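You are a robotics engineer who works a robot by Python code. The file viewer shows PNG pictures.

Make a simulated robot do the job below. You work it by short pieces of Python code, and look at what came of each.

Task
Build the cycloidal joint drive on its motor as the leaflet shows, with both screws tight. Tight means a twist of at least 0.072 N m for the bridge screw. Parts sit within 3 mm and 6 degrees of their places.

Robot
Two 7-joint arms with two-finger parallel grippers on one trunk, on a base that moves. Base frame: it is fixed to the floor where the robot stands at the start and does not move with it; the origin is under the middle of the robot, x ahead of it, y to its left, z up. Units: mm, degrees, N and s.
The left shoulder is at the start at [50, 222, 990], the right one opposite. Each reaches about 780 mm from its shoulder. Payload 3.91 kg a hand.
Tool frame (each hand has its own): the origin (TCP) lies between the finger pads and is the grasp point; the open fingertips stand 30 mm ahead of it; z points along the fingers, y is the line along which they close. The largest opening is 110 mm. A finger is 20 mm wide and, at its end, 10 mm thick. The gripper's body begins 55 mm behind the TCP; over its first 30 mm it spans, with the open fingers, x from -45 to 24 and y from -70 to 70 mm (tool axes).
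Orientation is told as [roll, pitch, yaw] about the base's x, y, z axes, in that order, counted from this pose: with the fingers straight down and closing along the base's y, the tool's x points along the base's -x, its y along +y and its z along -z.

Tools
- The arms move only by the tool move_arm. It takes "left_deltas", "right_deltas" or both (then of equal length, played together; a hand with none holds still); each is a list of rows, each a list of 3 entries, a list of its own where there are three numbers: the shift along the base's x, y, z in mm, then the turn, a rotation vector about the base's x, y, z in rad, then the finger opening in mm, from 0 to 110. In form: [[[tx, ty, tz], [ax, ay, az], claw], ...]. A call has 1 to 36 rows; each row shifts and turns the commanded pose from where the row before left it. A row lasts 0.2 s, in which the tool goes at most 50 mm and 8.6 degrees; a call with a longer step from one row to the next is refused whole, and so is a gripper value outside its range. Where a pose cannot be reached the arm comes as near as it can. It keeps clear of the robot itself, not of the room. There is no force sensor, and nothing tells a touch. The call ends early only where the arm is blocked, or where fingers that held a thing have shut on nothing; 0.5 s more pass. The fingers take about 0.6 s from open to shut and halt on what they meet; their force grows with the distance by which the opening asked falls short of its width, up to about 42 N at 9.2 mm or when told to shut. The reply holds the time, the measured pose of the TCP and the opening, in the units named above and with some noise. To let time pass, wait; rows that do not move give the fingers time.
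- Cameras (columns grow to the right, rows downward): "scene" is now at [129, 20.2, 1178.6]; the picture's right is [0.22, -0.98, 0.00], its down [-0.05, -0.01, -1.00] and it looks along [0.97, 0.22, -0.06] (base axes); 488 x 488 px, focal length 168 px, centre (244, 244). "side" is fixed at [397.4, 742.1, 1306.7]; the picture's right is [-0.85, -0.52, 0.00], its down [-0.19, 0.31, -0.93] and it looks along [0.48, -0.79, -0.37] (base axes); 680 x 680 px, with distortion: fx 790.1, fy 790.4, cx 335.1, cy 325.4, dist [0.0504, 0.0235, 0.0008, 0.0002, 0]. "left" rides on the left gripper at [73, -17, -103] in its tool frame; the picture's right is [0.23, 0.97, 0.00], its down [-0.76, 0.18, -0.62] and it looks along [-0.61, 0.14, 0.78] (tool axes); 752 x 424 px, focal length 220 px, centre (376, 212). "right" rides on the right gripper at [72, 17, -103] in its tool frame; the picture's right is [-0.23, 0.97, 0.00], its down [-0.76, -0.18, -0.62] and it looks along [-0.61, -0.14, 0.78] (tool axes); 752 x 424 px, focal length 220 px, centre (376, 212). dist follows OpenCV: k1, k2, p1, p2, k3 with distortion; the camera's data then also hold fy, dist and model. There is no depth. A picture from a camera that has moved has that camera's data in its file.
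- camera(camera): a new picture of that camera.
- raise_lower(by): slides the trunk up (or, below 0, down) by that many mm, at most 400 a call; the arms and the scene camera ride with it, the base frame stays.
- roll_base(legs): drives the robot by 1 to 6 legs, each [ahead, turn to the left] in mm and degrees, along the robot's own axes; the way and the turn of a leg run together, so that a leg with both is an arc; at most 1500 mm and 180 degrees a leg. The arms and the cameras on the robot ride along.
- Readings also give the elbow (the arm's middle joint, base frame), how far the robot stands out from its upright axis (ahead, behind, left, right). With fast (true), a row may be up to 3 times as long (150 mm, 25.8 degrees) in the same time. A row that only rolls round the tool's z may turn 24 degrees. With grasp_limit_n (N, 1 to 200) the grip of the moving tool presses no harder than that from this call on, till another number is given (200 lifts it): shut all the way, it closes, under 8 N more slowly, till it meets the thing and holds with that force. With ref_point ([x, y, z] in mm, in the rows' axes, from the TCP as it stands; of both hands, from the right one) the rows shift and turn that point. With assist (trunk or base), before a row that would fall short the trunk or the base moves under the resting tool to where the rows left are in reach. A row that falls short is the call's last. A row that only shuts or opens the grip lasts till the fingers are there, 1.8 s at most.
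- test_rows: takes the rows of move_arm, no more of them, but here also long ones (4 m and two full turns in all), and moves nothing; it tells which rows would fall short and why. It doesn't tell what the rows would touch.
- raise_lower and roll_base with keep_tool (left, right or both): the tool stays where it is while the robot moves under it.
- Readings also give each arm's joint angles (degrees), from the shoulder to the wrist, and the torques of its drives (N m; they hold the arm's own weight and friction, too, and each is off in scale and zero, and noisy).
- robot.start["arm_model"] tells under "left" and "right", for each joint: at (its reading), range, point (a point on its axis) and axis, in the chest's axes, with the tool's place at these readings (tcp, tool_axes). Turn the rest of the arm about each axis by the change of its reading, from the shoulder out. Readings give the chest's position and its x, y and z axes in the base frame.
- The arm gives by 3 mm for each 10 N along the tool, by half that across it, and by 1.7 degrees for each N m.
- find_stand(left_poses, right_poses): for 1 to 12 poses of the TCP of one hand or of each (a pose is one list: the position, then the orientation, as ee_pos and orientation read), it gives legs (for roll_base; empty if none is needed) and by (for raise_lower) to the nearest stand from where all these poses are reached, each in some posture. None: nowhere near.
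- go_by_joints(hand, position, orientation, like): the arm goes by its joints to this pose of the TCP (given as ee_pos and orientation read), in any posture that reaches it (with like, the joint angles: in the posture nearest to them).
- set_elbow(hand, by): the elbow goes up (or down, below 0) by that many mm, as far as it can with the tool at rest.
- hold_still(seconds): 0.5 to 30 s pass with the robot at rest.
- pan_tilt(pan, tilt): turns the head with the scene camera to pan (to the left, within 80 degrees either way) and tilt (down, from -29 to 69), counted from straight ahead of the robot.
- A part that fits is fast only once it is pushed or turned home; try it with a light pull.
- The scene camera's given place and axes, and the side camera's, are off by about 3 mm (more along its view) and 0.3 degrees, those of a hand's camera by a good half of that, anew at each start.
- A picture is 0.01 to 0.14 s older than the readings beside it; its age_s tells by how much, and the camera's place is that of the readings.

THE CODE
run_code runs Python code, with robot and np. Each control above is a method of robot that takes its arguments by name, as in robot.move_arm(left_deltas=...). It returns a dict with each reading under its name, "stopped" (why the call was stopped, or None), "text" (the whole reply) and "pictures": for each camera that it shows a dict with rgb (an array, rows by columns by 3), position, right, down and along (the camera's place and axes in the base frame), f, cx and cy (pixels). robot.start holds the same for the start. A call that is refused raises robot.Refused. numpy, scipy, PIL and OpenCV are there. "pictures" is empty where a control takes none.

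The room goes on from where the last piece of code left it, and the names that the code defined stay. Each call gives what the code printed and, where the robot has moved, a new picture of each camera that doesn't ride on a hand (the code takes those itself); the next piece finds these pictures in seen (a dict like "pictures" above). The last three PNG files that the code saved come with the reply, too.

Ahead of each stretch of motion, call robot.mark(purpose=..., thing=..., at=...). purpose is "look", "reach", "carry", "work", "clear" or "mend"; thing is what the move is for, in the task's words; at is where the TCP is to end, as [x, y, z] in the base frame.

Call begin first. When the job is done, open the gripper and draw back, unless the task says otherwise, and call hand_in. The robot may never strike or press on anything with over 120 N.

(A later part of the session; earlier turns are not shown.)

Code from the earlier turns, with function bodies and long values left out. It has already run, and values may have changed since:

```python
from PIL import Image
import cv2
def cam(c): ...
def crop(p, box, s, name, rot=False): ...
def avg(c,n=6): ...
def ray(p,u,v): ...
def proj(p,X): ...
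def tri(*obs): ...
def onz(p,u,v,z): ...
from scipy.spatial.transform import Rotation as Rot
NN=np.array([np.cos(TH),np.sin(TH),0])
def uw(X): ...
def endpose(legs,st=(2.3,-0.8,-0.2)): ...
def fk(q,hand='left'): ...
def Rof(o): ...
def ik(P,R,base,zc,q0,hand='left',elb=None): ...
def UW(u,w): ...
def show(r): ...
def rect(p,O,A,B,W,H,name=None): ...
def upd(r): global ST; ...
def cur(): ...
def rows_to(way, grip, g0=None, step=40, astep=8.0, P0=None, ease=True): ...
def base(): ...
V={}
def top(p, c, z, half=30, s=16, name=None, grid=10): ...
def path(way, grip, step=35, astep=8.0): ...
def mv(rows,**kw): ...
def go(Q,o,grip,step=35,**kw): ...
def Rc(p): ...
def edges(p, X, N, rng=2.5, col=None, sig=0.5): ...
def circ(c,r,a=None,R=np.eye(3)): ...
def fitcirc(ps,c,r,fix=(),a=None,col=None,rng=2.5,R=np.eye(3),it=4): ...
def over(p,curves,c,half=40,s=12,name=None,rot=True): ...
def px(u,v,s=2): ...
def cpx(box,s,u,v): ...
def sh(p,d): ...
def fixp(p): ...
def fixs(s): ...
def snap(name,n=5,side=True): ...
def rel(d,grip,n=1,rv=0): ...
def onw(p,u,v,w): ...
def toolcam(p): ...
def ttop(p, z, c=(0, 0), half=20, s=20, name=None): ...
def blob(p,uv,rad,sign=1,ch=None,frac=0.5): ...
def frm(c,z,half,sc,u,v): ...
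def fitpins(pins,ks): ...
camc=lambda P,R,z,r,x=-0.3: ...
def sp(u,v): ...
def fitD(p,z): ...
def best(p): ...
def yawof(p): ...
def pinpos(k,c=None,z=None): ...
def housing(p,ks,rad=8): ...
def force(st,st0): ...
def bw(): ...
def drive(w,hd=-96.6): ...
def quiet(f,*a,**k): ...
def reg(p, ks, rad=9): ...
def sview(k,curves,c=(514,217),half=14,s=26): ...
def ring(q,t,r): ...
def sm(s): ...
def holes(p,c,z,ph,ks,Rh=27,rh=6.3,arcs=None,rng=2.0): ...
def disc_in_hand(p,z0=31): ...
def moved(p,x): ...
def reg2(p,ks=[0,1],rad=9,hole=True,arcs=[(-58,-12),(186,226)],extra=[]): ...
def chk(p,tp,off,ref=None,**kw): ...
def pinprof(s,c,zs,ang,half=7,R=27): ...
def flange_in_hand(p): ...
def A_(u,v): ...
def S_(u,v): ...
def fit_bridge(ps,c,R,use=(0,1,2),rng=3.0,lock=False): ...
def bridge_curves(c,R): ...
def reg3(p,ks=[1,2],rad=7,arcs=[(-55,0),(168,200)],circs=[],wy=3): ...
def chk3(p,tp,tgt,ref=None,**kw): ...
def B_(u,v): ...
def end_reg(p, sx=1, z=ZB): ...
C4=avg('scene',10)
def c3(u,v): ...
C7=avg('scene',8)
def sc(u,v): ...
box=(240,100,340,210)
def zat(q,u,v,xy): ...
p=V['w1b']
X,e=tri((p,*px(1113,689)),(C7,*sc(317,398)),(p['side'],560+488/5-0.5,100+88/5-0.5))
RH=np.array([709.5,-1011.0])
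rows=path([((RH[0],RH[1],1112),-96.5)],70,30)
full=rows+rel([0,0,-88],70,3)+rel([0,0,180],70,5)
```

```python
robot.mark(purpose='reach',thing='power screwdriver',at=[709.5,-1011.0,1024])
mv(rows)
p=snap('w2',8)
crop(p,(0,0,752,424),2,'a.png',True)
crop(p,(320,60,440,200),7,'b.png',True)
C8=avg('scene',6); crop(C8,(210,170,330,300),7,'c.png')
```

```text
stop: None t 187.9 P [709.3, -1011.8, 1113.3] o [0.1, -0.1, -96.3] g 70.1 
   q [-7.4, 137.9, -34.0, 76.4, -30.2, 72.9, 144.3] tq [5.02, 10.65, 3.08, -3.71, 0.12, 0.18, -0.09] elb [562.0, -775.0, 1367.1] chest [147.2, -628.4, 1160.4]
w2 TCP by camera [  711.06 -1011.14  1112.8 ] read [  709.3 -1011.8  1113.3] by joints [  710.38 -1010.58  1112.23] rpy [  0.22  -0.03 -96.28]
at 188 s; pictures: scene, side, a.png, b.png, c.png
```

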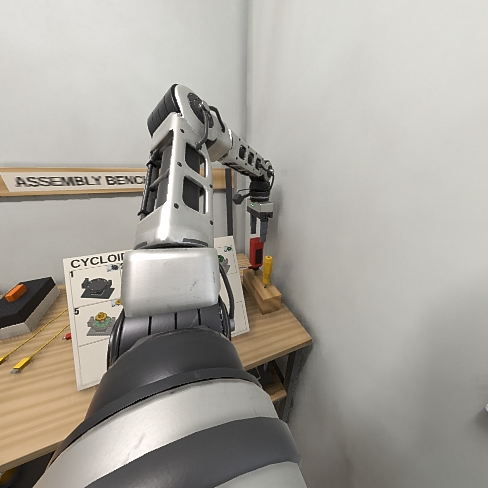

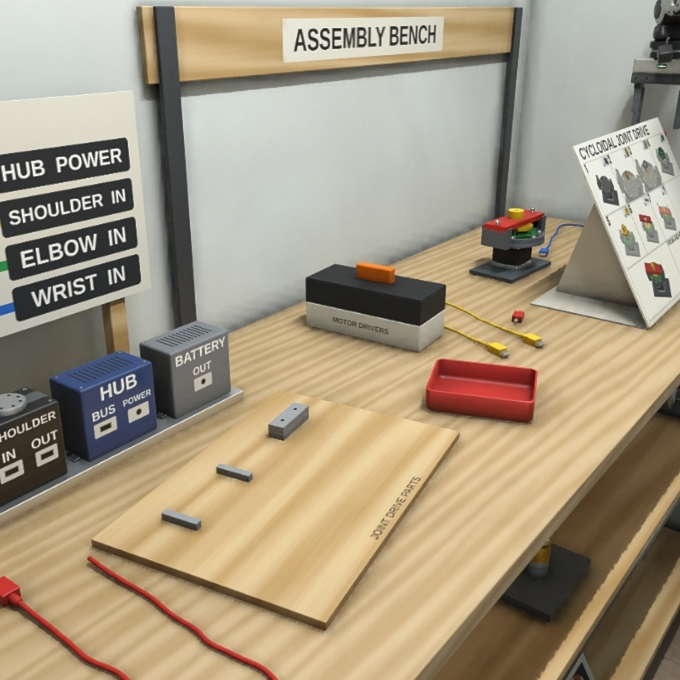

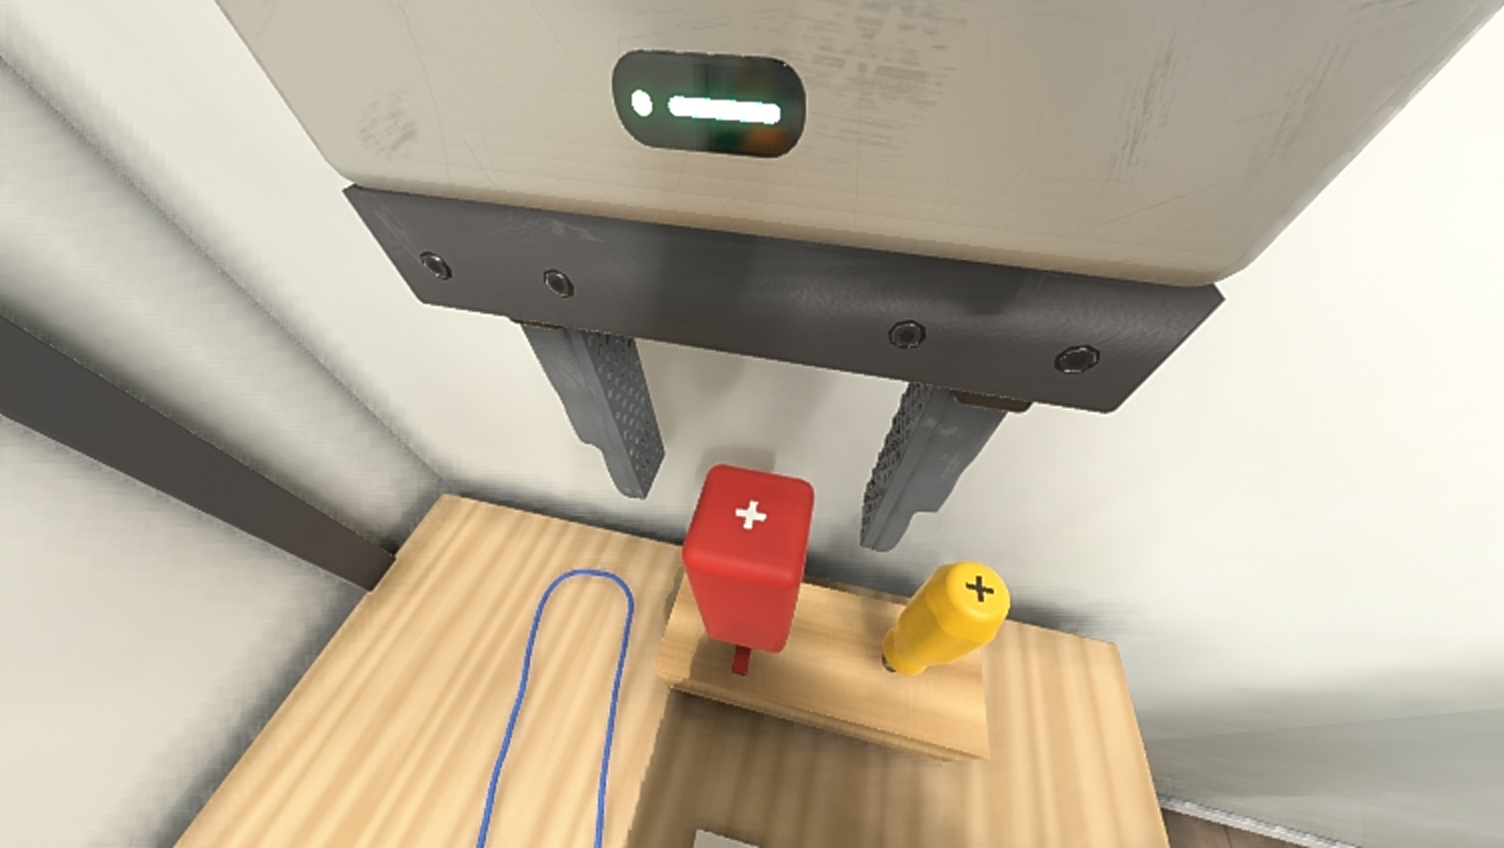

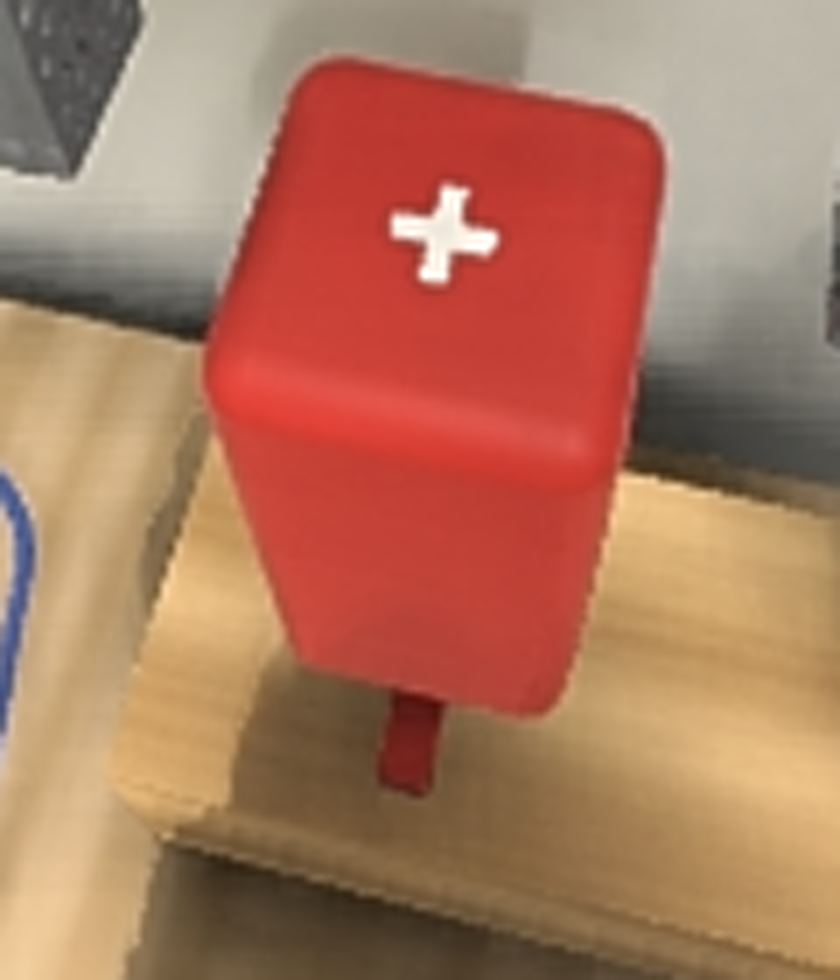

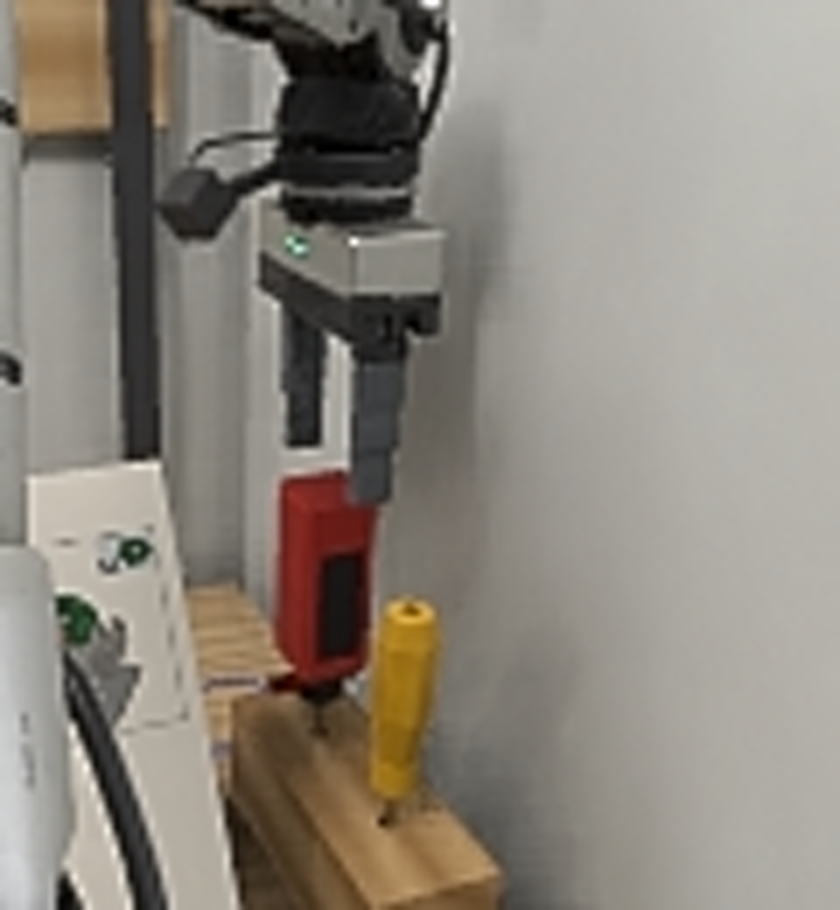

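```python
p1,p2=V['w1b'],V['w2']
b1=(240,100,340,210); b2=(320,60,440,200)
for n,a,b in [('ytop',px(1093,510),px(980,589)),('tab',cpx(b1,9,247,750),cpx(b2,7,403,792)),('blk',px(1072,662),px(990,757)),('tbl',px(565,468),px(442,493)),('tbl2',px(1160,592),px(1116,644))]:
    X,e=tri((p1,*a),(p2,*b)); print(n,X.round(1),uw(X).round(1),e)
# silhouette fit of a rounded box
from scipy.optimize import least_squares
from scipy.spatial import ConvexHull
def redness(im):
    im=im.astype(float); return (im[...,0]-im[...,1])/(im[...,0]+im[...,1]+1)
def contour(p,box,thr=0.36,s=6):
    x0,y0,x1,y1=box
    m=cv2.resize(redness(p['rgb'])[y0:y1,x0:x1],None,fx=s,fy=s,interpolation=cv2.INTER_LINEAR)>thr
    cs,_=cv2.findContours(m.astype(np.uint8),cv2.RETR_EXTERNAL,cv2.CHAIN_APPROX_NONE)
    c=max(cs,key=len)[::6,0].astype(float)
    return (c+0.5)/s-0.5+[x0,y0]
sph=np.array([[np.cos(a)*np.cos(b),np.sin(a)*np.cos(b),np.sin(b)] for a in np.linspace(0,2*np.pi,24,endpoint=False) for b in np.linspace(-np.pi/2,np.pi/2,13)])
def boxpts(x):
    cx,cy,zt,yaw,tx,ty,a,b,h,r=x
    c=np.array([[i*(a-r),j*(b-r),k] for i in(-1,1) for j in(-1,1) for k in(-r,-h+r)])
    P=(c[:,None]+r*sph[None]).reshape(-1,3)
    return P@Rot.from_euler('zxy',[yaw,tx,ty],degrees=True).as_matrix().T+[cx,cy,zt]
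def sd(p,P,c):
    h=ConvexHull(proj(p,P)); return (c@h.equations[:,:2].T+h.equations[:,2]).max(1)
obs=[(p1,contour(p1,b1)),(p2,contour(p2,b2))]
def res(x):
    P=boxpts(x); return np.r_[np.concatenate([sd(p,P,c) for p,c in obs]),x[4]*0.5,x[5]*0.5,(x[8]-115)*0.1]
x0=[710,-1011,1069,-6.5,0,0,20,20,115,5]
f=least_squares(res,x0,loss='cauchy',f_scale=1.5,diff_step=None,x_scale=1.0)
f=least_squares(res,f.x,loss='cauchy',f_scale=0.4); print(f.x.round(2))
for z in [1066,1068,1070,1072]: print(z,onz(p2,*cpx(b2,7,445,234),z).round(1))
im=top(p2,(710,-1011),f.x[2],35,12,'a.png')
```

```text
ytop [ 629.2 -999.  1054.7] [ 738.2 -921.4] [array([0.2, 0.1]), array([-0.2, -0.3])]
tab [ 715.3 -976.4  963.7] [ 821.3 -889.2] [array([0. , 0.1]), array([-0. , -0.2])]
blk [ 582.7 -960.2  927.7] [ 687.6 -888. ] [array([-0., -0.]), array([ 0., -0.])]
tbl [ 1010.8 -1105.3   861.2] [1129.5 -983.8] [array([-0. , -0.1]), array([0. , 0.1])]
tbl2 [  452.9 -1042.    867.6] [ 567.9 -984. ] [array([0.7, 0.4]), array([-0.7, -0.6])]
[  712.31 -1005.05  1080.12    -5.89    -0.84    -0.03    19.59    19.74   105.15     5.52]
1066 [  713.2 -1012.8  1066. ]
1068 [  713.1 -1011.8  1068. ]
1070 [  712.9 -1010.7  1070. ]
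1072 [  712.8 -1009.7  1072. ]
at 188 s; pictures: a.png
```

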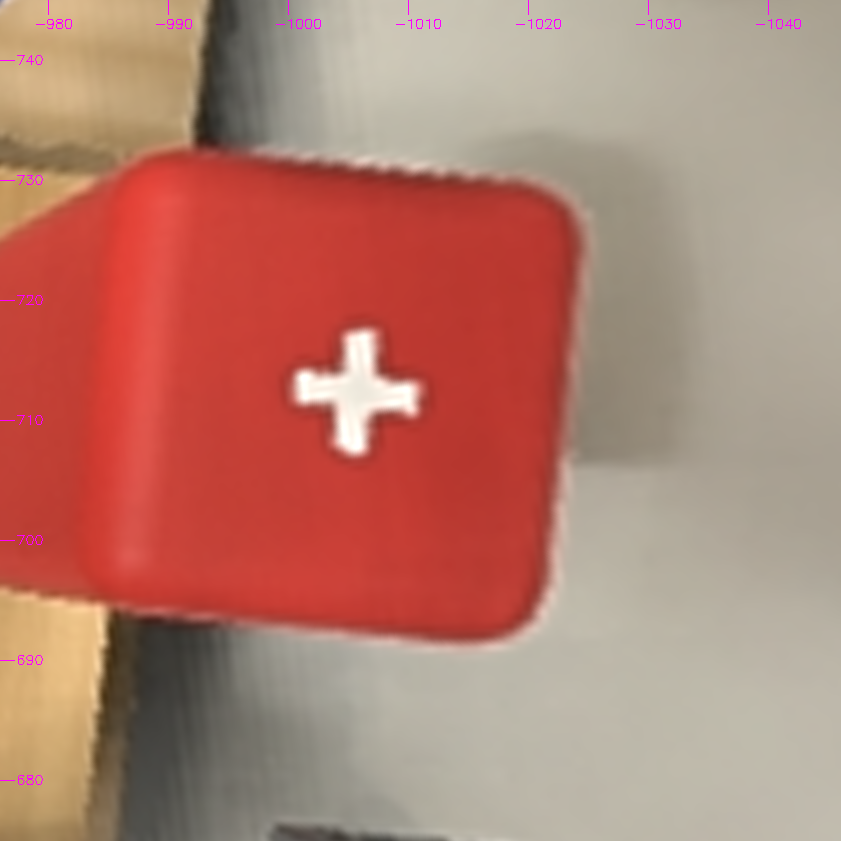

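```python
p=V['w2']; P=best(p); Rt=p['Rt']
def drawpts(q,box,s,pts,name,rot=False,lines=()):
    x0,y0,x1,y1=box
    c=cv2.resize(q['rgb'][y0:y1,x0:x1],None,fx=s,fy=s,interpolation=cv2.INTER_CUBIC).copy()
    T=lambda X:((proj(q,X)-[x0,y0]+0.5)*s-0.5)
    for X in pts:
        u,v=T(X)[0]; cv2.circle(c,(int(round(u)),int(round(v))),2,(0,255,0),-1)
    for L in lines:
        cv2.polylines(c,[np.round(T(L)*8).astype(np.int32)],True,(0,255,255),1,cv2.LINE_AA,3)
    if rot: c=c[::-1,::-1]
    Image.fromarray(c).save(name)
def hullpts(q,Pn): return Pn[ConvexHull(proj(q,Pn)).vertices]
fing=[np.array([[-10,s*35,29.8],[10,s*35,29.8],[10,s*45,29.8],[-10,s*45,29.8]])@Rt.T+P for s in(-1,1)]
xa=f.x.copy(); xb=np.array([713,-1011,1069,-6,0,0,21,21,115,6])
drawpts(C8,(236,215,286,285),14,[],'a.png',lines=fing+[hullpts(C8,boxpts(xa))])
drawpts(C8,(236,215,286,285),14,[],'b.png',lines=fing+[hullpts(C8,boxpts(xb))])
drawpts(p['side'],(620,90,680,150),14,[],'c.png',lines=fing+[hullpts(p['side'],boxpts(xa)),hullpts(p['side'],boxpts(xb))])
```

```text
at 188 s; pictures: a.png, b.png, c.png
```

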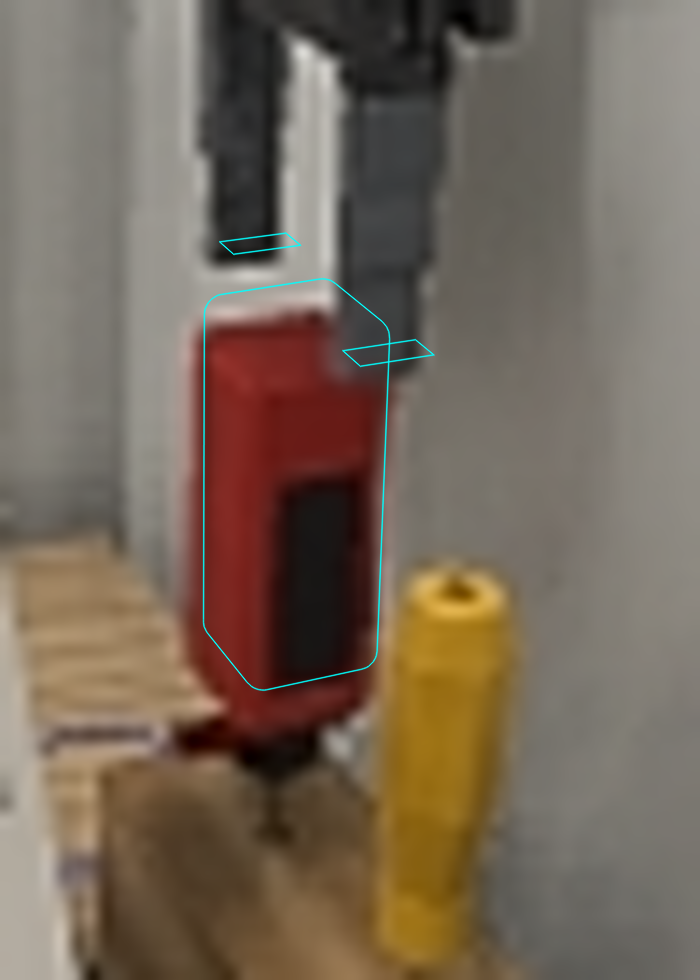

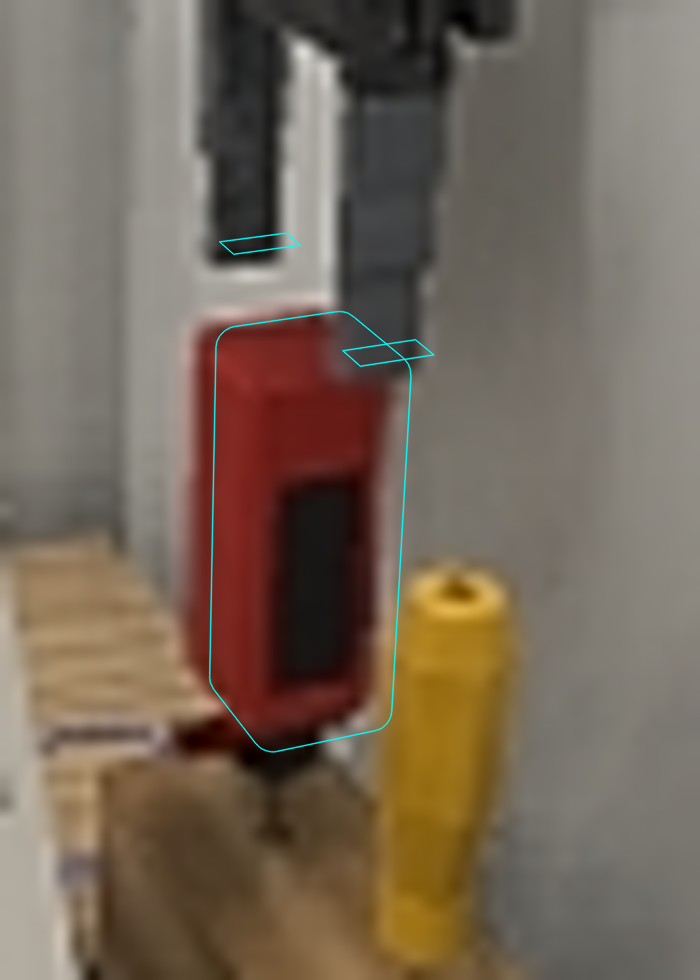

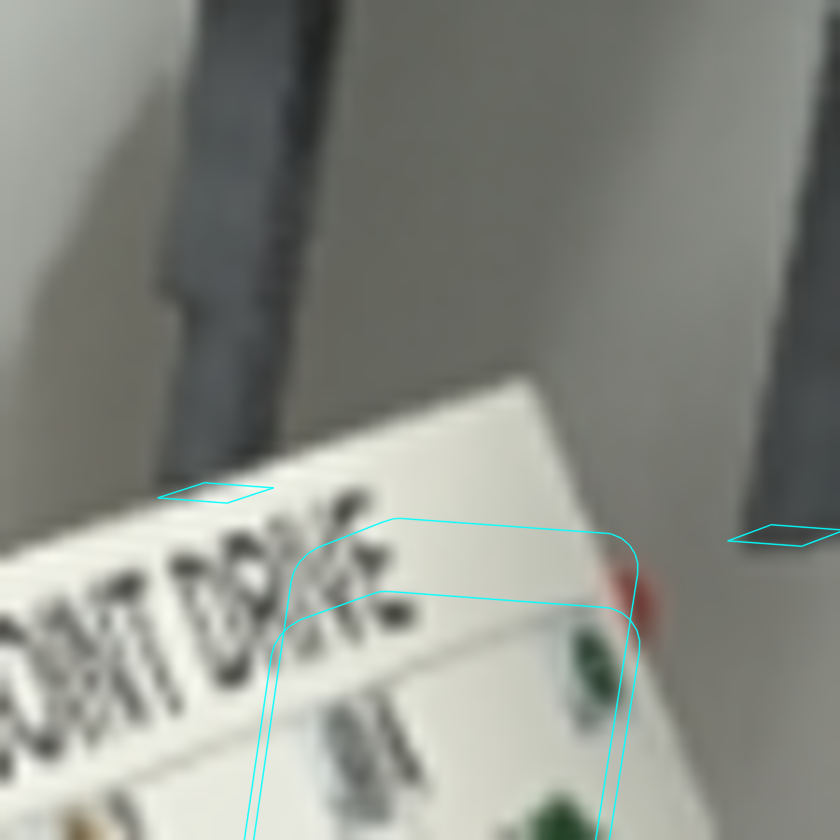

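```python
robot.mark(purpose='reach',thing='power screwdriver',at=[711.6,-1007.7,1030])
rows=rel([1.4,3.5,-18],68,1,0.3)+rel([0,0,-30],62,1)+rel([0,0,-24],56,1)+rel([0,0,-10.5],52,1)
mv(rows)
p=snap('w3',8)
crop(p,(0,0,752,424),2,'a.png',True)
C9=avg('scene',6); crop(C9,(220,190,300,290),10,'c.png')
```

```text
stop: None t 189.2 P [709.4, -1007.2, 1029.6] o [0.1, 0.0, -96.0] g 52.0 
   q [-11.2, 132.6, -36.1, 82.6, -32.6, 60.5, 146.3] tq [5.16, 11.64, 3.38, -3.27, 0.09, 0.28, 0.0] elb [583.2, -779.7, 1351.5] chest [147.1, -628.5, 1160.4]
w3 TCP by camera [  709.39 -1006.98  1029.5 ] read [  709.4 -1007.2  1029.6] by joints [  711.57 -1006.91  1029.36] rpy [ -0.02  -0.   -95.92]
at 189 s; pictures: scene, side, a.png, c.png
```

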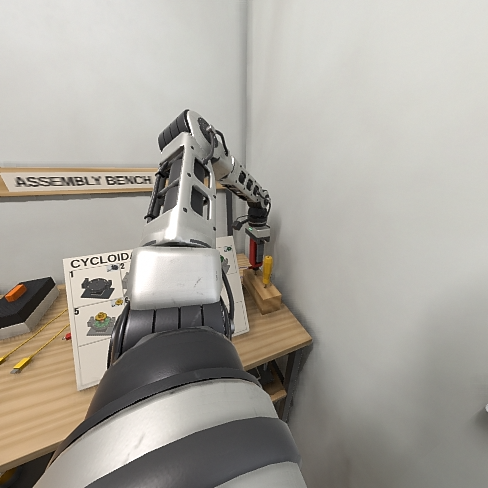

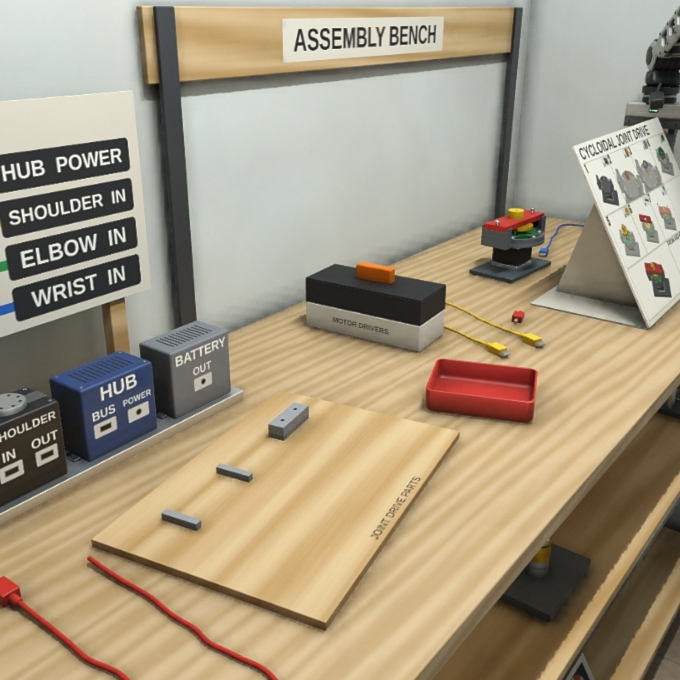

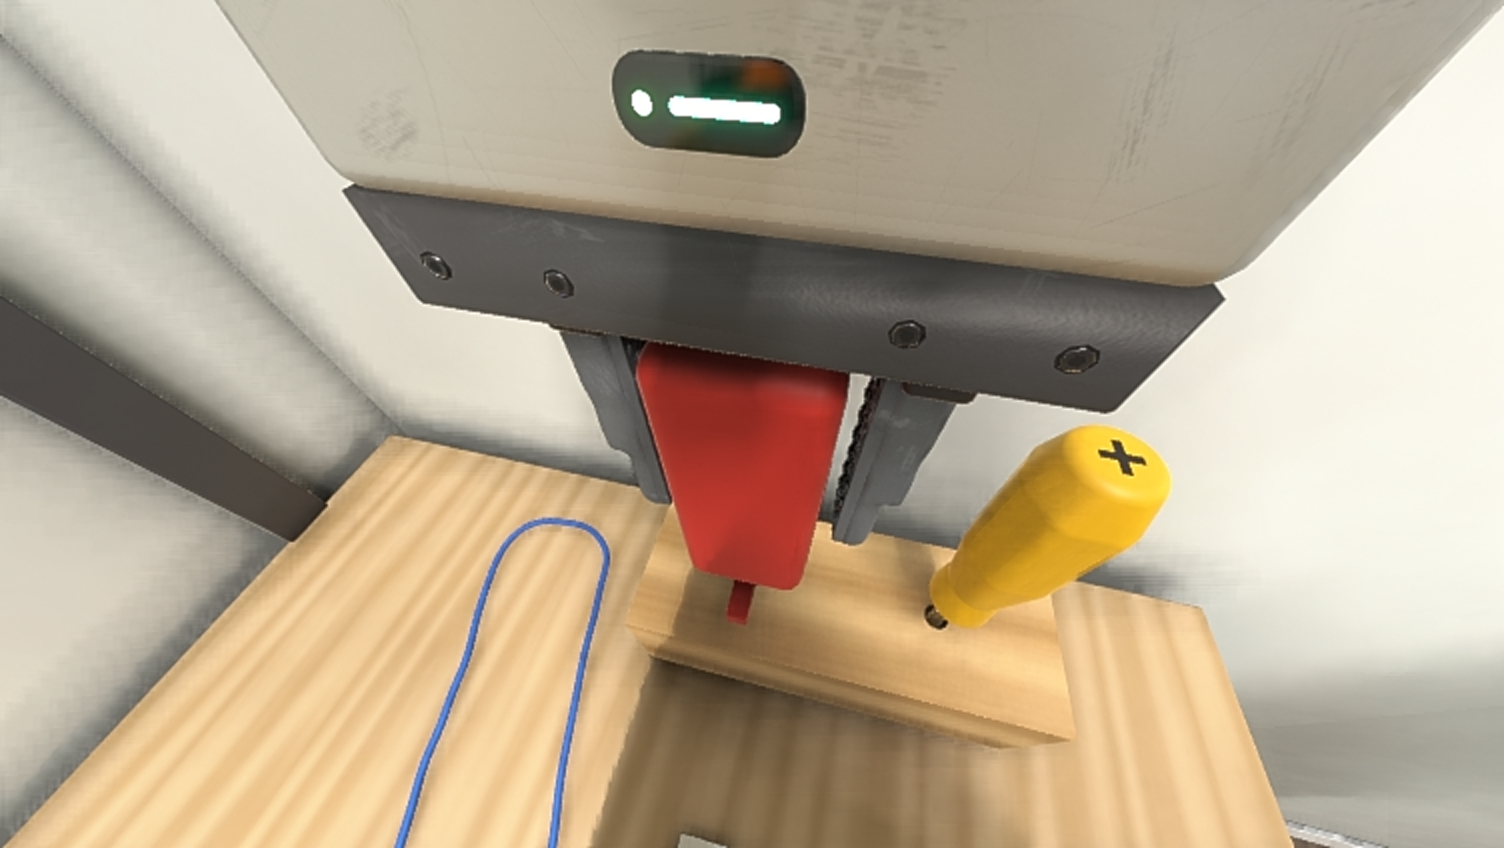

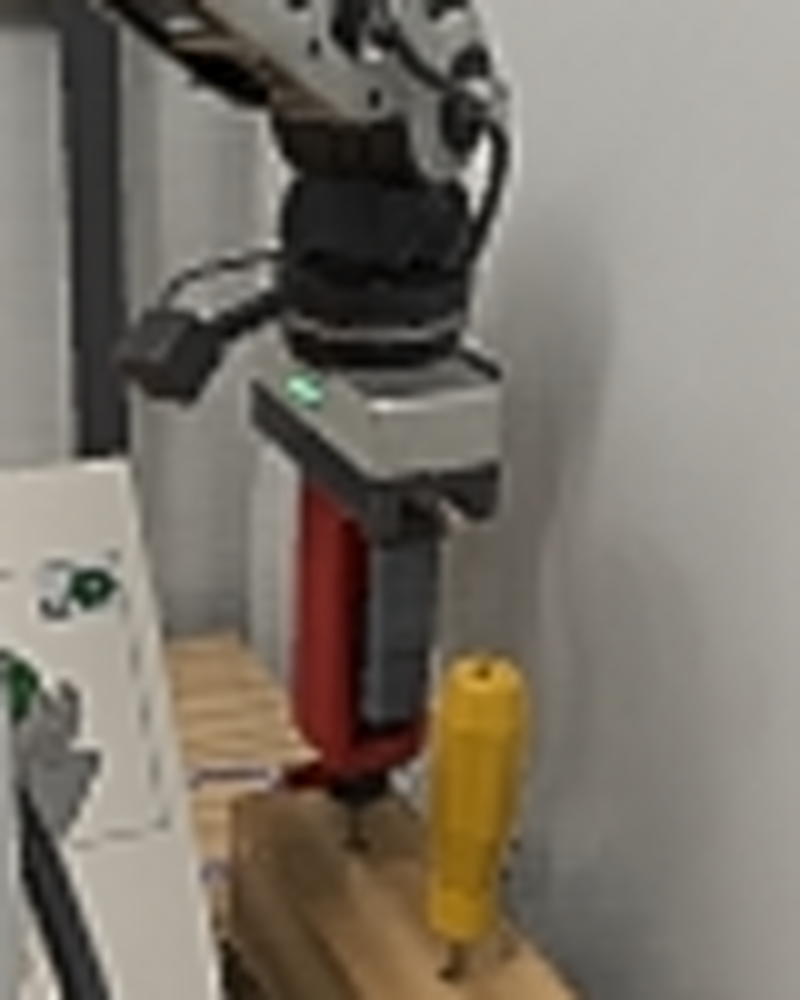

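```python
p3=V['w3']; b3=(310,100,450,260)
def boxT(x):
    # tool frame: centre of axis at TCP level (cx,cy), top at z=-d
    cx,cy,d,yaw,tx,ty,a,b,h,r=x
    c=np.array([[i*(a-r),j*(b-r),k] for i in(-1,1) for j in(-1,1) for k in(-d+r,-d+h-r)])
    P=(c[:,None]+r*sph[None]).reshape(-1,3)
    return P@Rot.from_euler('zxy',[yaw,tx,ty],degrees=True).as_matrix().T+[cx,cy,0]
obs=[(p1,contour(p1,b1)),(p2,contour(p2,b2)),(p3,contour(p3,b3))]
def res(x):
    P=boxpts(x[:10]); d=x[10:].reshape(3,3)
    return np.r_[np.concatenate([sd(p,P+(p['Pc']-best(p))+d[i],c) for i,(p,c) in enumerate(obs)]),x[4]*0.2,x[5]*0.2,np.repeat(x[10:]*0.15,10),np.repeat(x[6]-x[7],5)]
f=least_squares(res,np.r_[712,-1007.6,1076,-6,0,0,20,20,110,5.5,np.zeros(9)],loss='cauchy',f_scale=1.5)
f=least_squares(res,f.x,loss='cauchy',f_scale=0.4); print(f.x.round(2))
c=np.r_[f.x[:3]]+(p3['Pc']-best(p3))+f.x[16:19]
Rb=Rot.from_euler('zxy',f.x[3:6],degrees=True).as_matrix()
for dz in [0,46,110,155]: print(dz,(p3['Rt'].T@(c+Rb@[0,0,-dz]-p3['Pc'])).round(2))
for n,a,b in [('ytop',px(1122,458),px(980,589)),('tab',px(736,623),cpx(b2,7,403,792)),('blk',px(1074,739),px(990,757)),('tbl',px(391,435),px(442,493)),('tbl2',px(1202,607),px(1116,644))]:
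    X,e=tri((p3,*a),(p2,*b)); print(n,X.round(1),uw(X).round(1),e)
drawpts(p3,b3,6,[],'a.png',True,[hullpts(p3,boxpts(np.r_[c,f.x[3:10]]))])
```

```text
[  711.3  -1006.89  1076.2     -5.89    -0.71     0.06    20.18    20.41   106.28     5.88     0.16    -0.52     0.1      0.51    -0.14     0.08    -0.69
     0.69    -0.18]
0 [  0.87   0.38 -46.54]
46 [ 0.3   0.41 -0.54]
110 [-0.5   0.45 63.45]
155 [ -1.06   0.47 108.45]
ytop [  625.6 -1001.   1048.1] [ 734.9 -923.8] [array([2.1, 1.4]), array([-1.1, -1.1])]
tab [ 715.1 -979.7  944.8] [ 821.4 -892.5] [array([ 1.6, -0.1]), array([-1.2,  0.1])]
blk [ 582.6 -959.8  927.6] [ 687.5 -887.7] [array([0.3, 0.5]), array([-0.1, -0.4])]
tbl [ 1035.3 -1119.4   832.3] [1155.4 -995. ] [array([ 0.5, -0.3]), array([-0.4,  0.2])]
tbl2 [  450.9 -1043.3   864. ] [ 566.1 -985.6] [array([0.4, 0.4]), array([-0.3, -0.4])]
at 189 s; pictures: a.png
```

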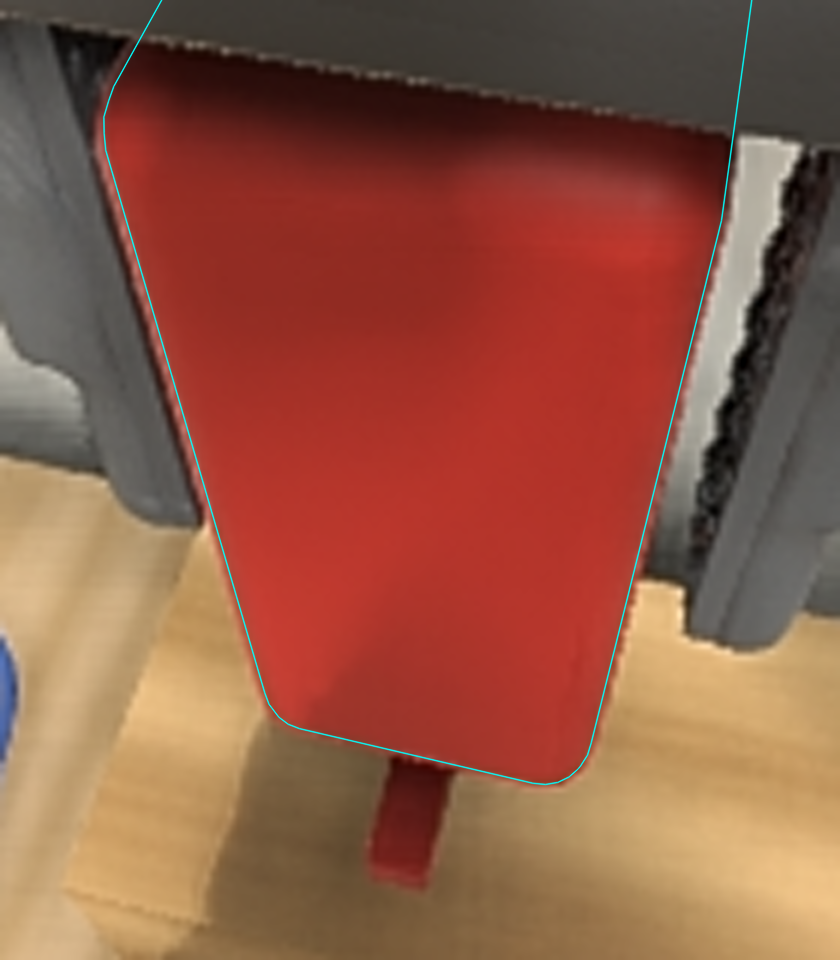

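```python
mv(rel([0,0,0],0,1),grasp_limit_n=30)
p=snap('w4',8)
DRV_HOME=best(p).copy(); DRV_Q=p['q'].copy()
crop(p,b3,6,'a.png',True)
print(force(p['st'],V['w3']['st']))
```

```text
stop: None t 190.3 P [709.4, -1007.2, 1029.6] o [0.2, 0.0, -96.0] g 41.8 
   q [-11.2, 132.6, -36.1, 82.6, -32.6, 60.5, 146.4] tq [4.75, 11.65, 3.42, -2.99, 0.04, 0.17, -0.03] elb [583.2, -779.7, 1351.5] chest [147.1, -628.5, 1160.4]
w4 TCP by camera [  709.44 -1007.02  1029.36] read [  709.4 -1007.2  1029.6] by joints [  711.57 -1006.91  1029.36] rpy [  0.02   0.04 -95.87]
[-0.33  0.42  1.04]
at 190 s; pictures: scene, side, a.png
```

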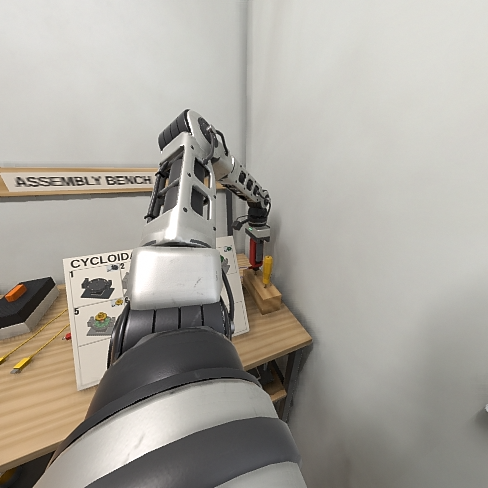

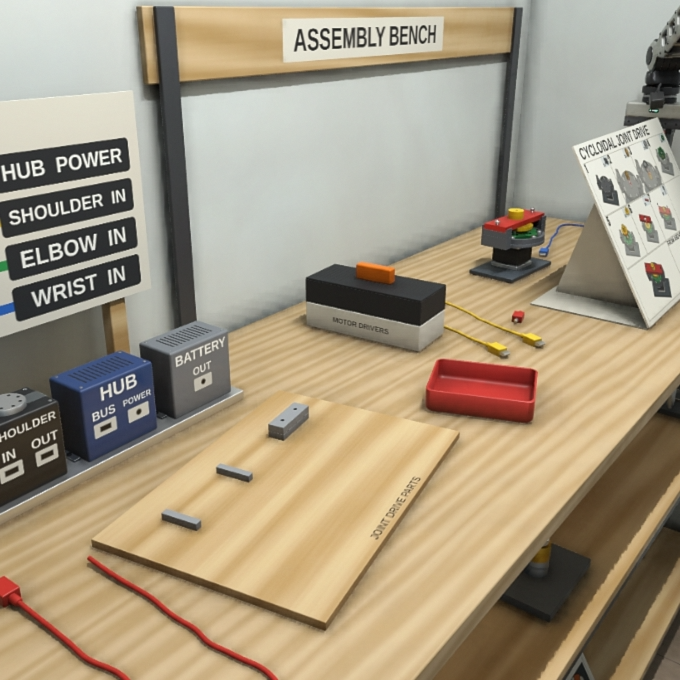

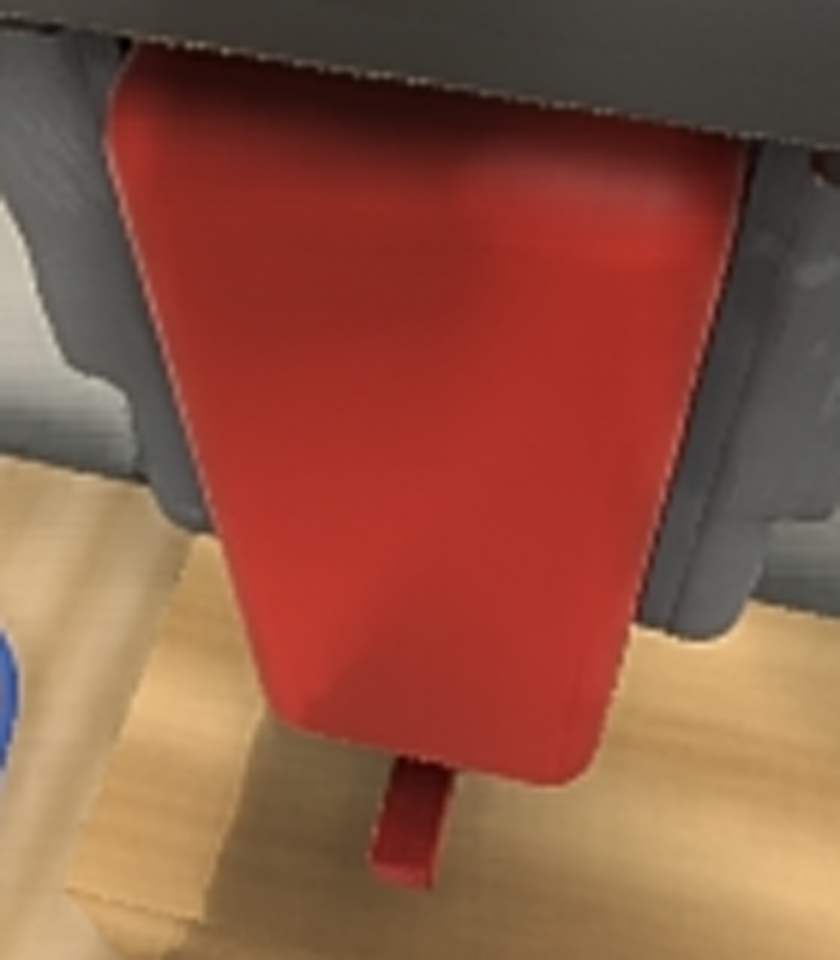

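```python
robot.mark(purpose='carry',thing='power screwdriver',at=[853.8,-720.0,1135])
mv(rel([0,0,12],0,1)+rel([0,0,118],0,4))
p=snap('w5',8)
crop(p,(0,0,752,424),2,'a.png',True)
crop(p,(355,85,410,145),16,'b.png',True)
C10=avg('scene',8); crop(C10,(230,190,290,290),10,'c.png')
```

```text
stop: None t 191.9 P [710.1, -1008.0, 1160.0] o [0.1, 0.0, -96.0] g 41.8 
   q [-4.4, 138.4, -30.8, 71.3, -32.4, 81.7, 145.1] tq [4.7, 11.78, 3.91, -4.09, 0.03, 0.09, -0.03] elb [563.5, -762.3, 1373.9] chest [147.5, -628.7, 1160.9]
w5 TCP by camera [  709.02 -1008.    1161.95] read [  710.1 -1008.   1160. ] by joints [  711.39 -1006.84  1159.48] rpy [ -0.04   0.1  -95.89]
at 192 s; pictures: scene, side, a.png, b.png, c.png
```

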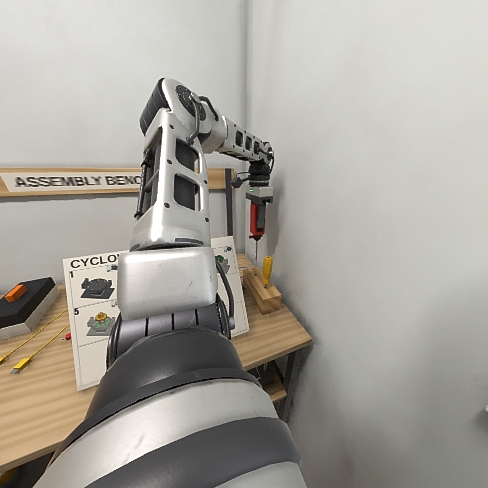

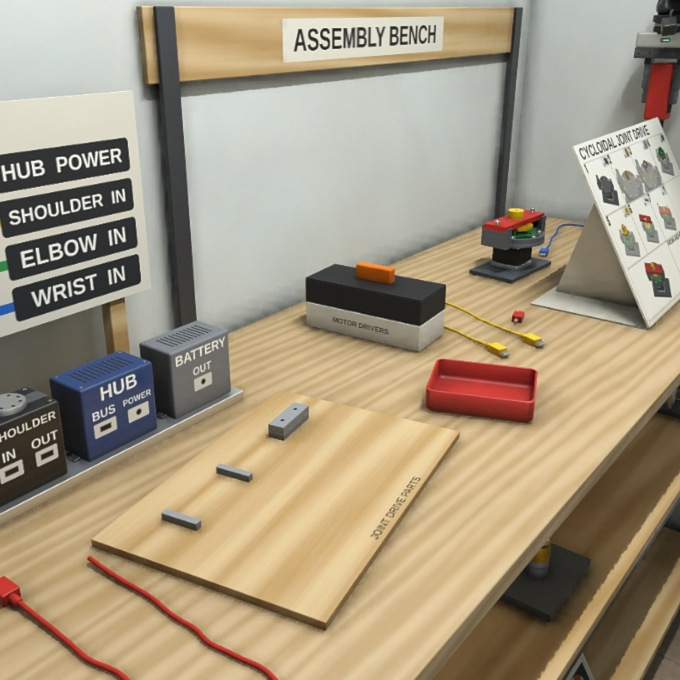

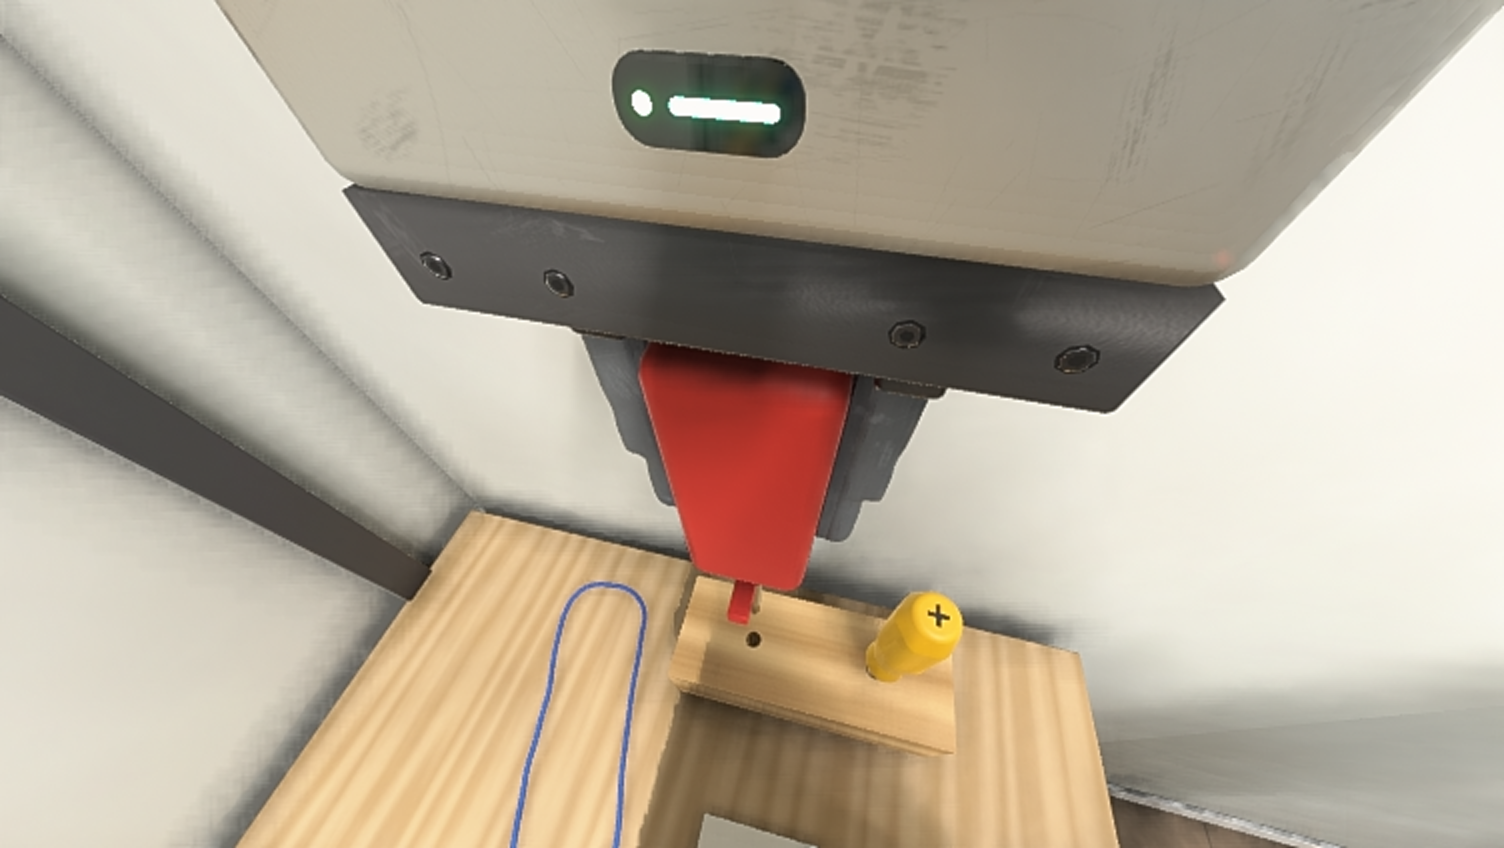

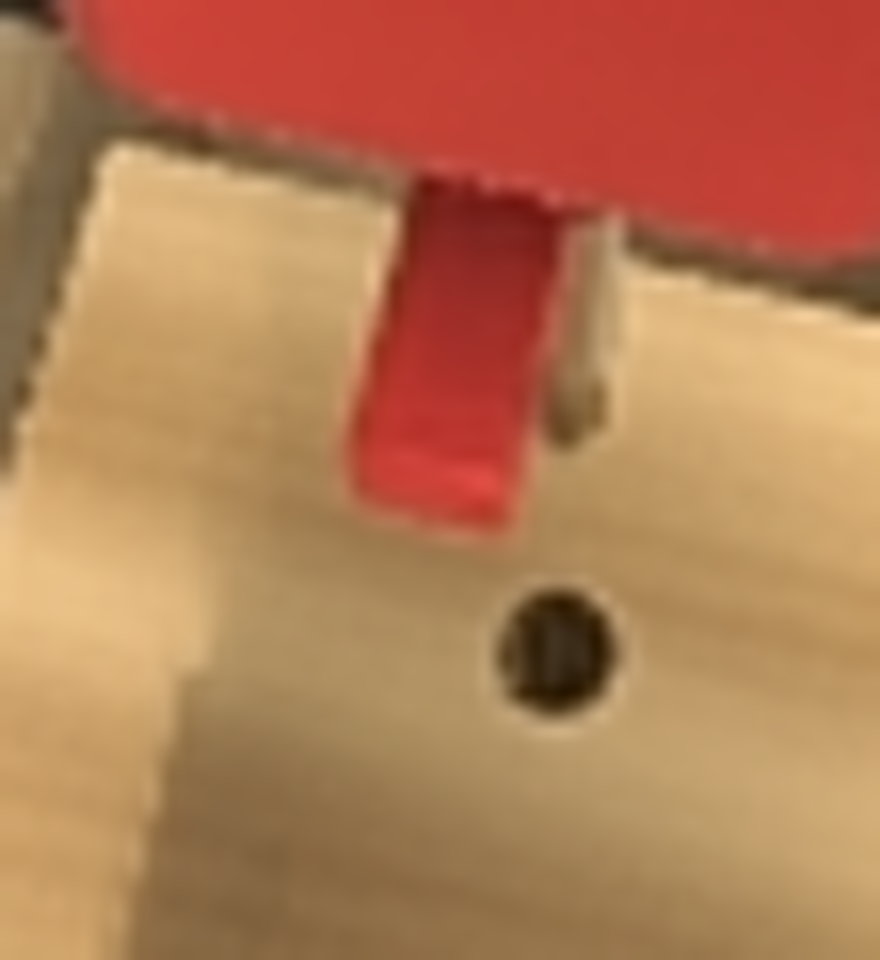

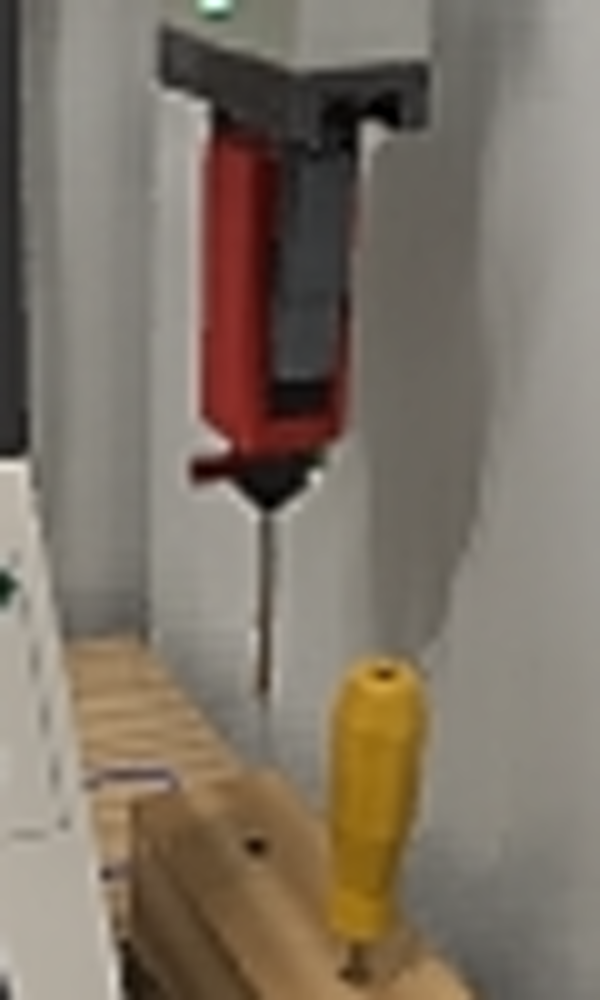

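```python
p=V['w5']; bb=(355,85,410,145)
def tray(p,u,v):
    o,d=ray(p,u,v); return p['Rt'].T@(o-p['Pc']),p['Rt'].T@d
def tz(p,u,v,z):
    o,d=tray(p,u,v); return o+d*(z-o[2])/d[2]
for z in [155,160,165,170,175]: print('tip',tz(p,*cpx(bb,16,567,437),z).round(2))
for z in [235,240,245]: print('hole',tz(p,*cpx(bb,16,557,653),z).round(2))
def sc2(u,v,x0=230,y0=190,s=10): return x0+(u+0.5)/s-0.5+13/14,y0+(v+0.5)/s-0.5-1.0
for n,a in [('tip',(262,698)),('hole',(256,846)),('nose',(268,510))]:
    print(n,zat(C10,*sc2(*a),best(p)[:2]).round(1))
crop(C10,(243,222,271,250),32,'a.png')
crop(C7,(243,255,271,283),32,'b.png')
crop(C9,(243,255,271,283),32,'c.png')
```

```text
tip [  2.78  -0.83 155.  ]
tip [  1.42  -0.54 160.  ]
tip [  0.07  -0.26 165.  ]
tip [ -1.28   0.02 170.  ]
tip [ -2.63   0.31 175.  ]
hole [ -1.01   0.52 235.  ]
hole [ -2.09   0.76 240.  ]
hole [ -3.18   0.99 245.  ]
tip [  710.2 -1007.6   988.7]
hole [  710.3 -1007.4   919.6]
nose [  710.4 -1007.3  1068.3]
at 192 s; pictures: a.png, b.png, c.png
```

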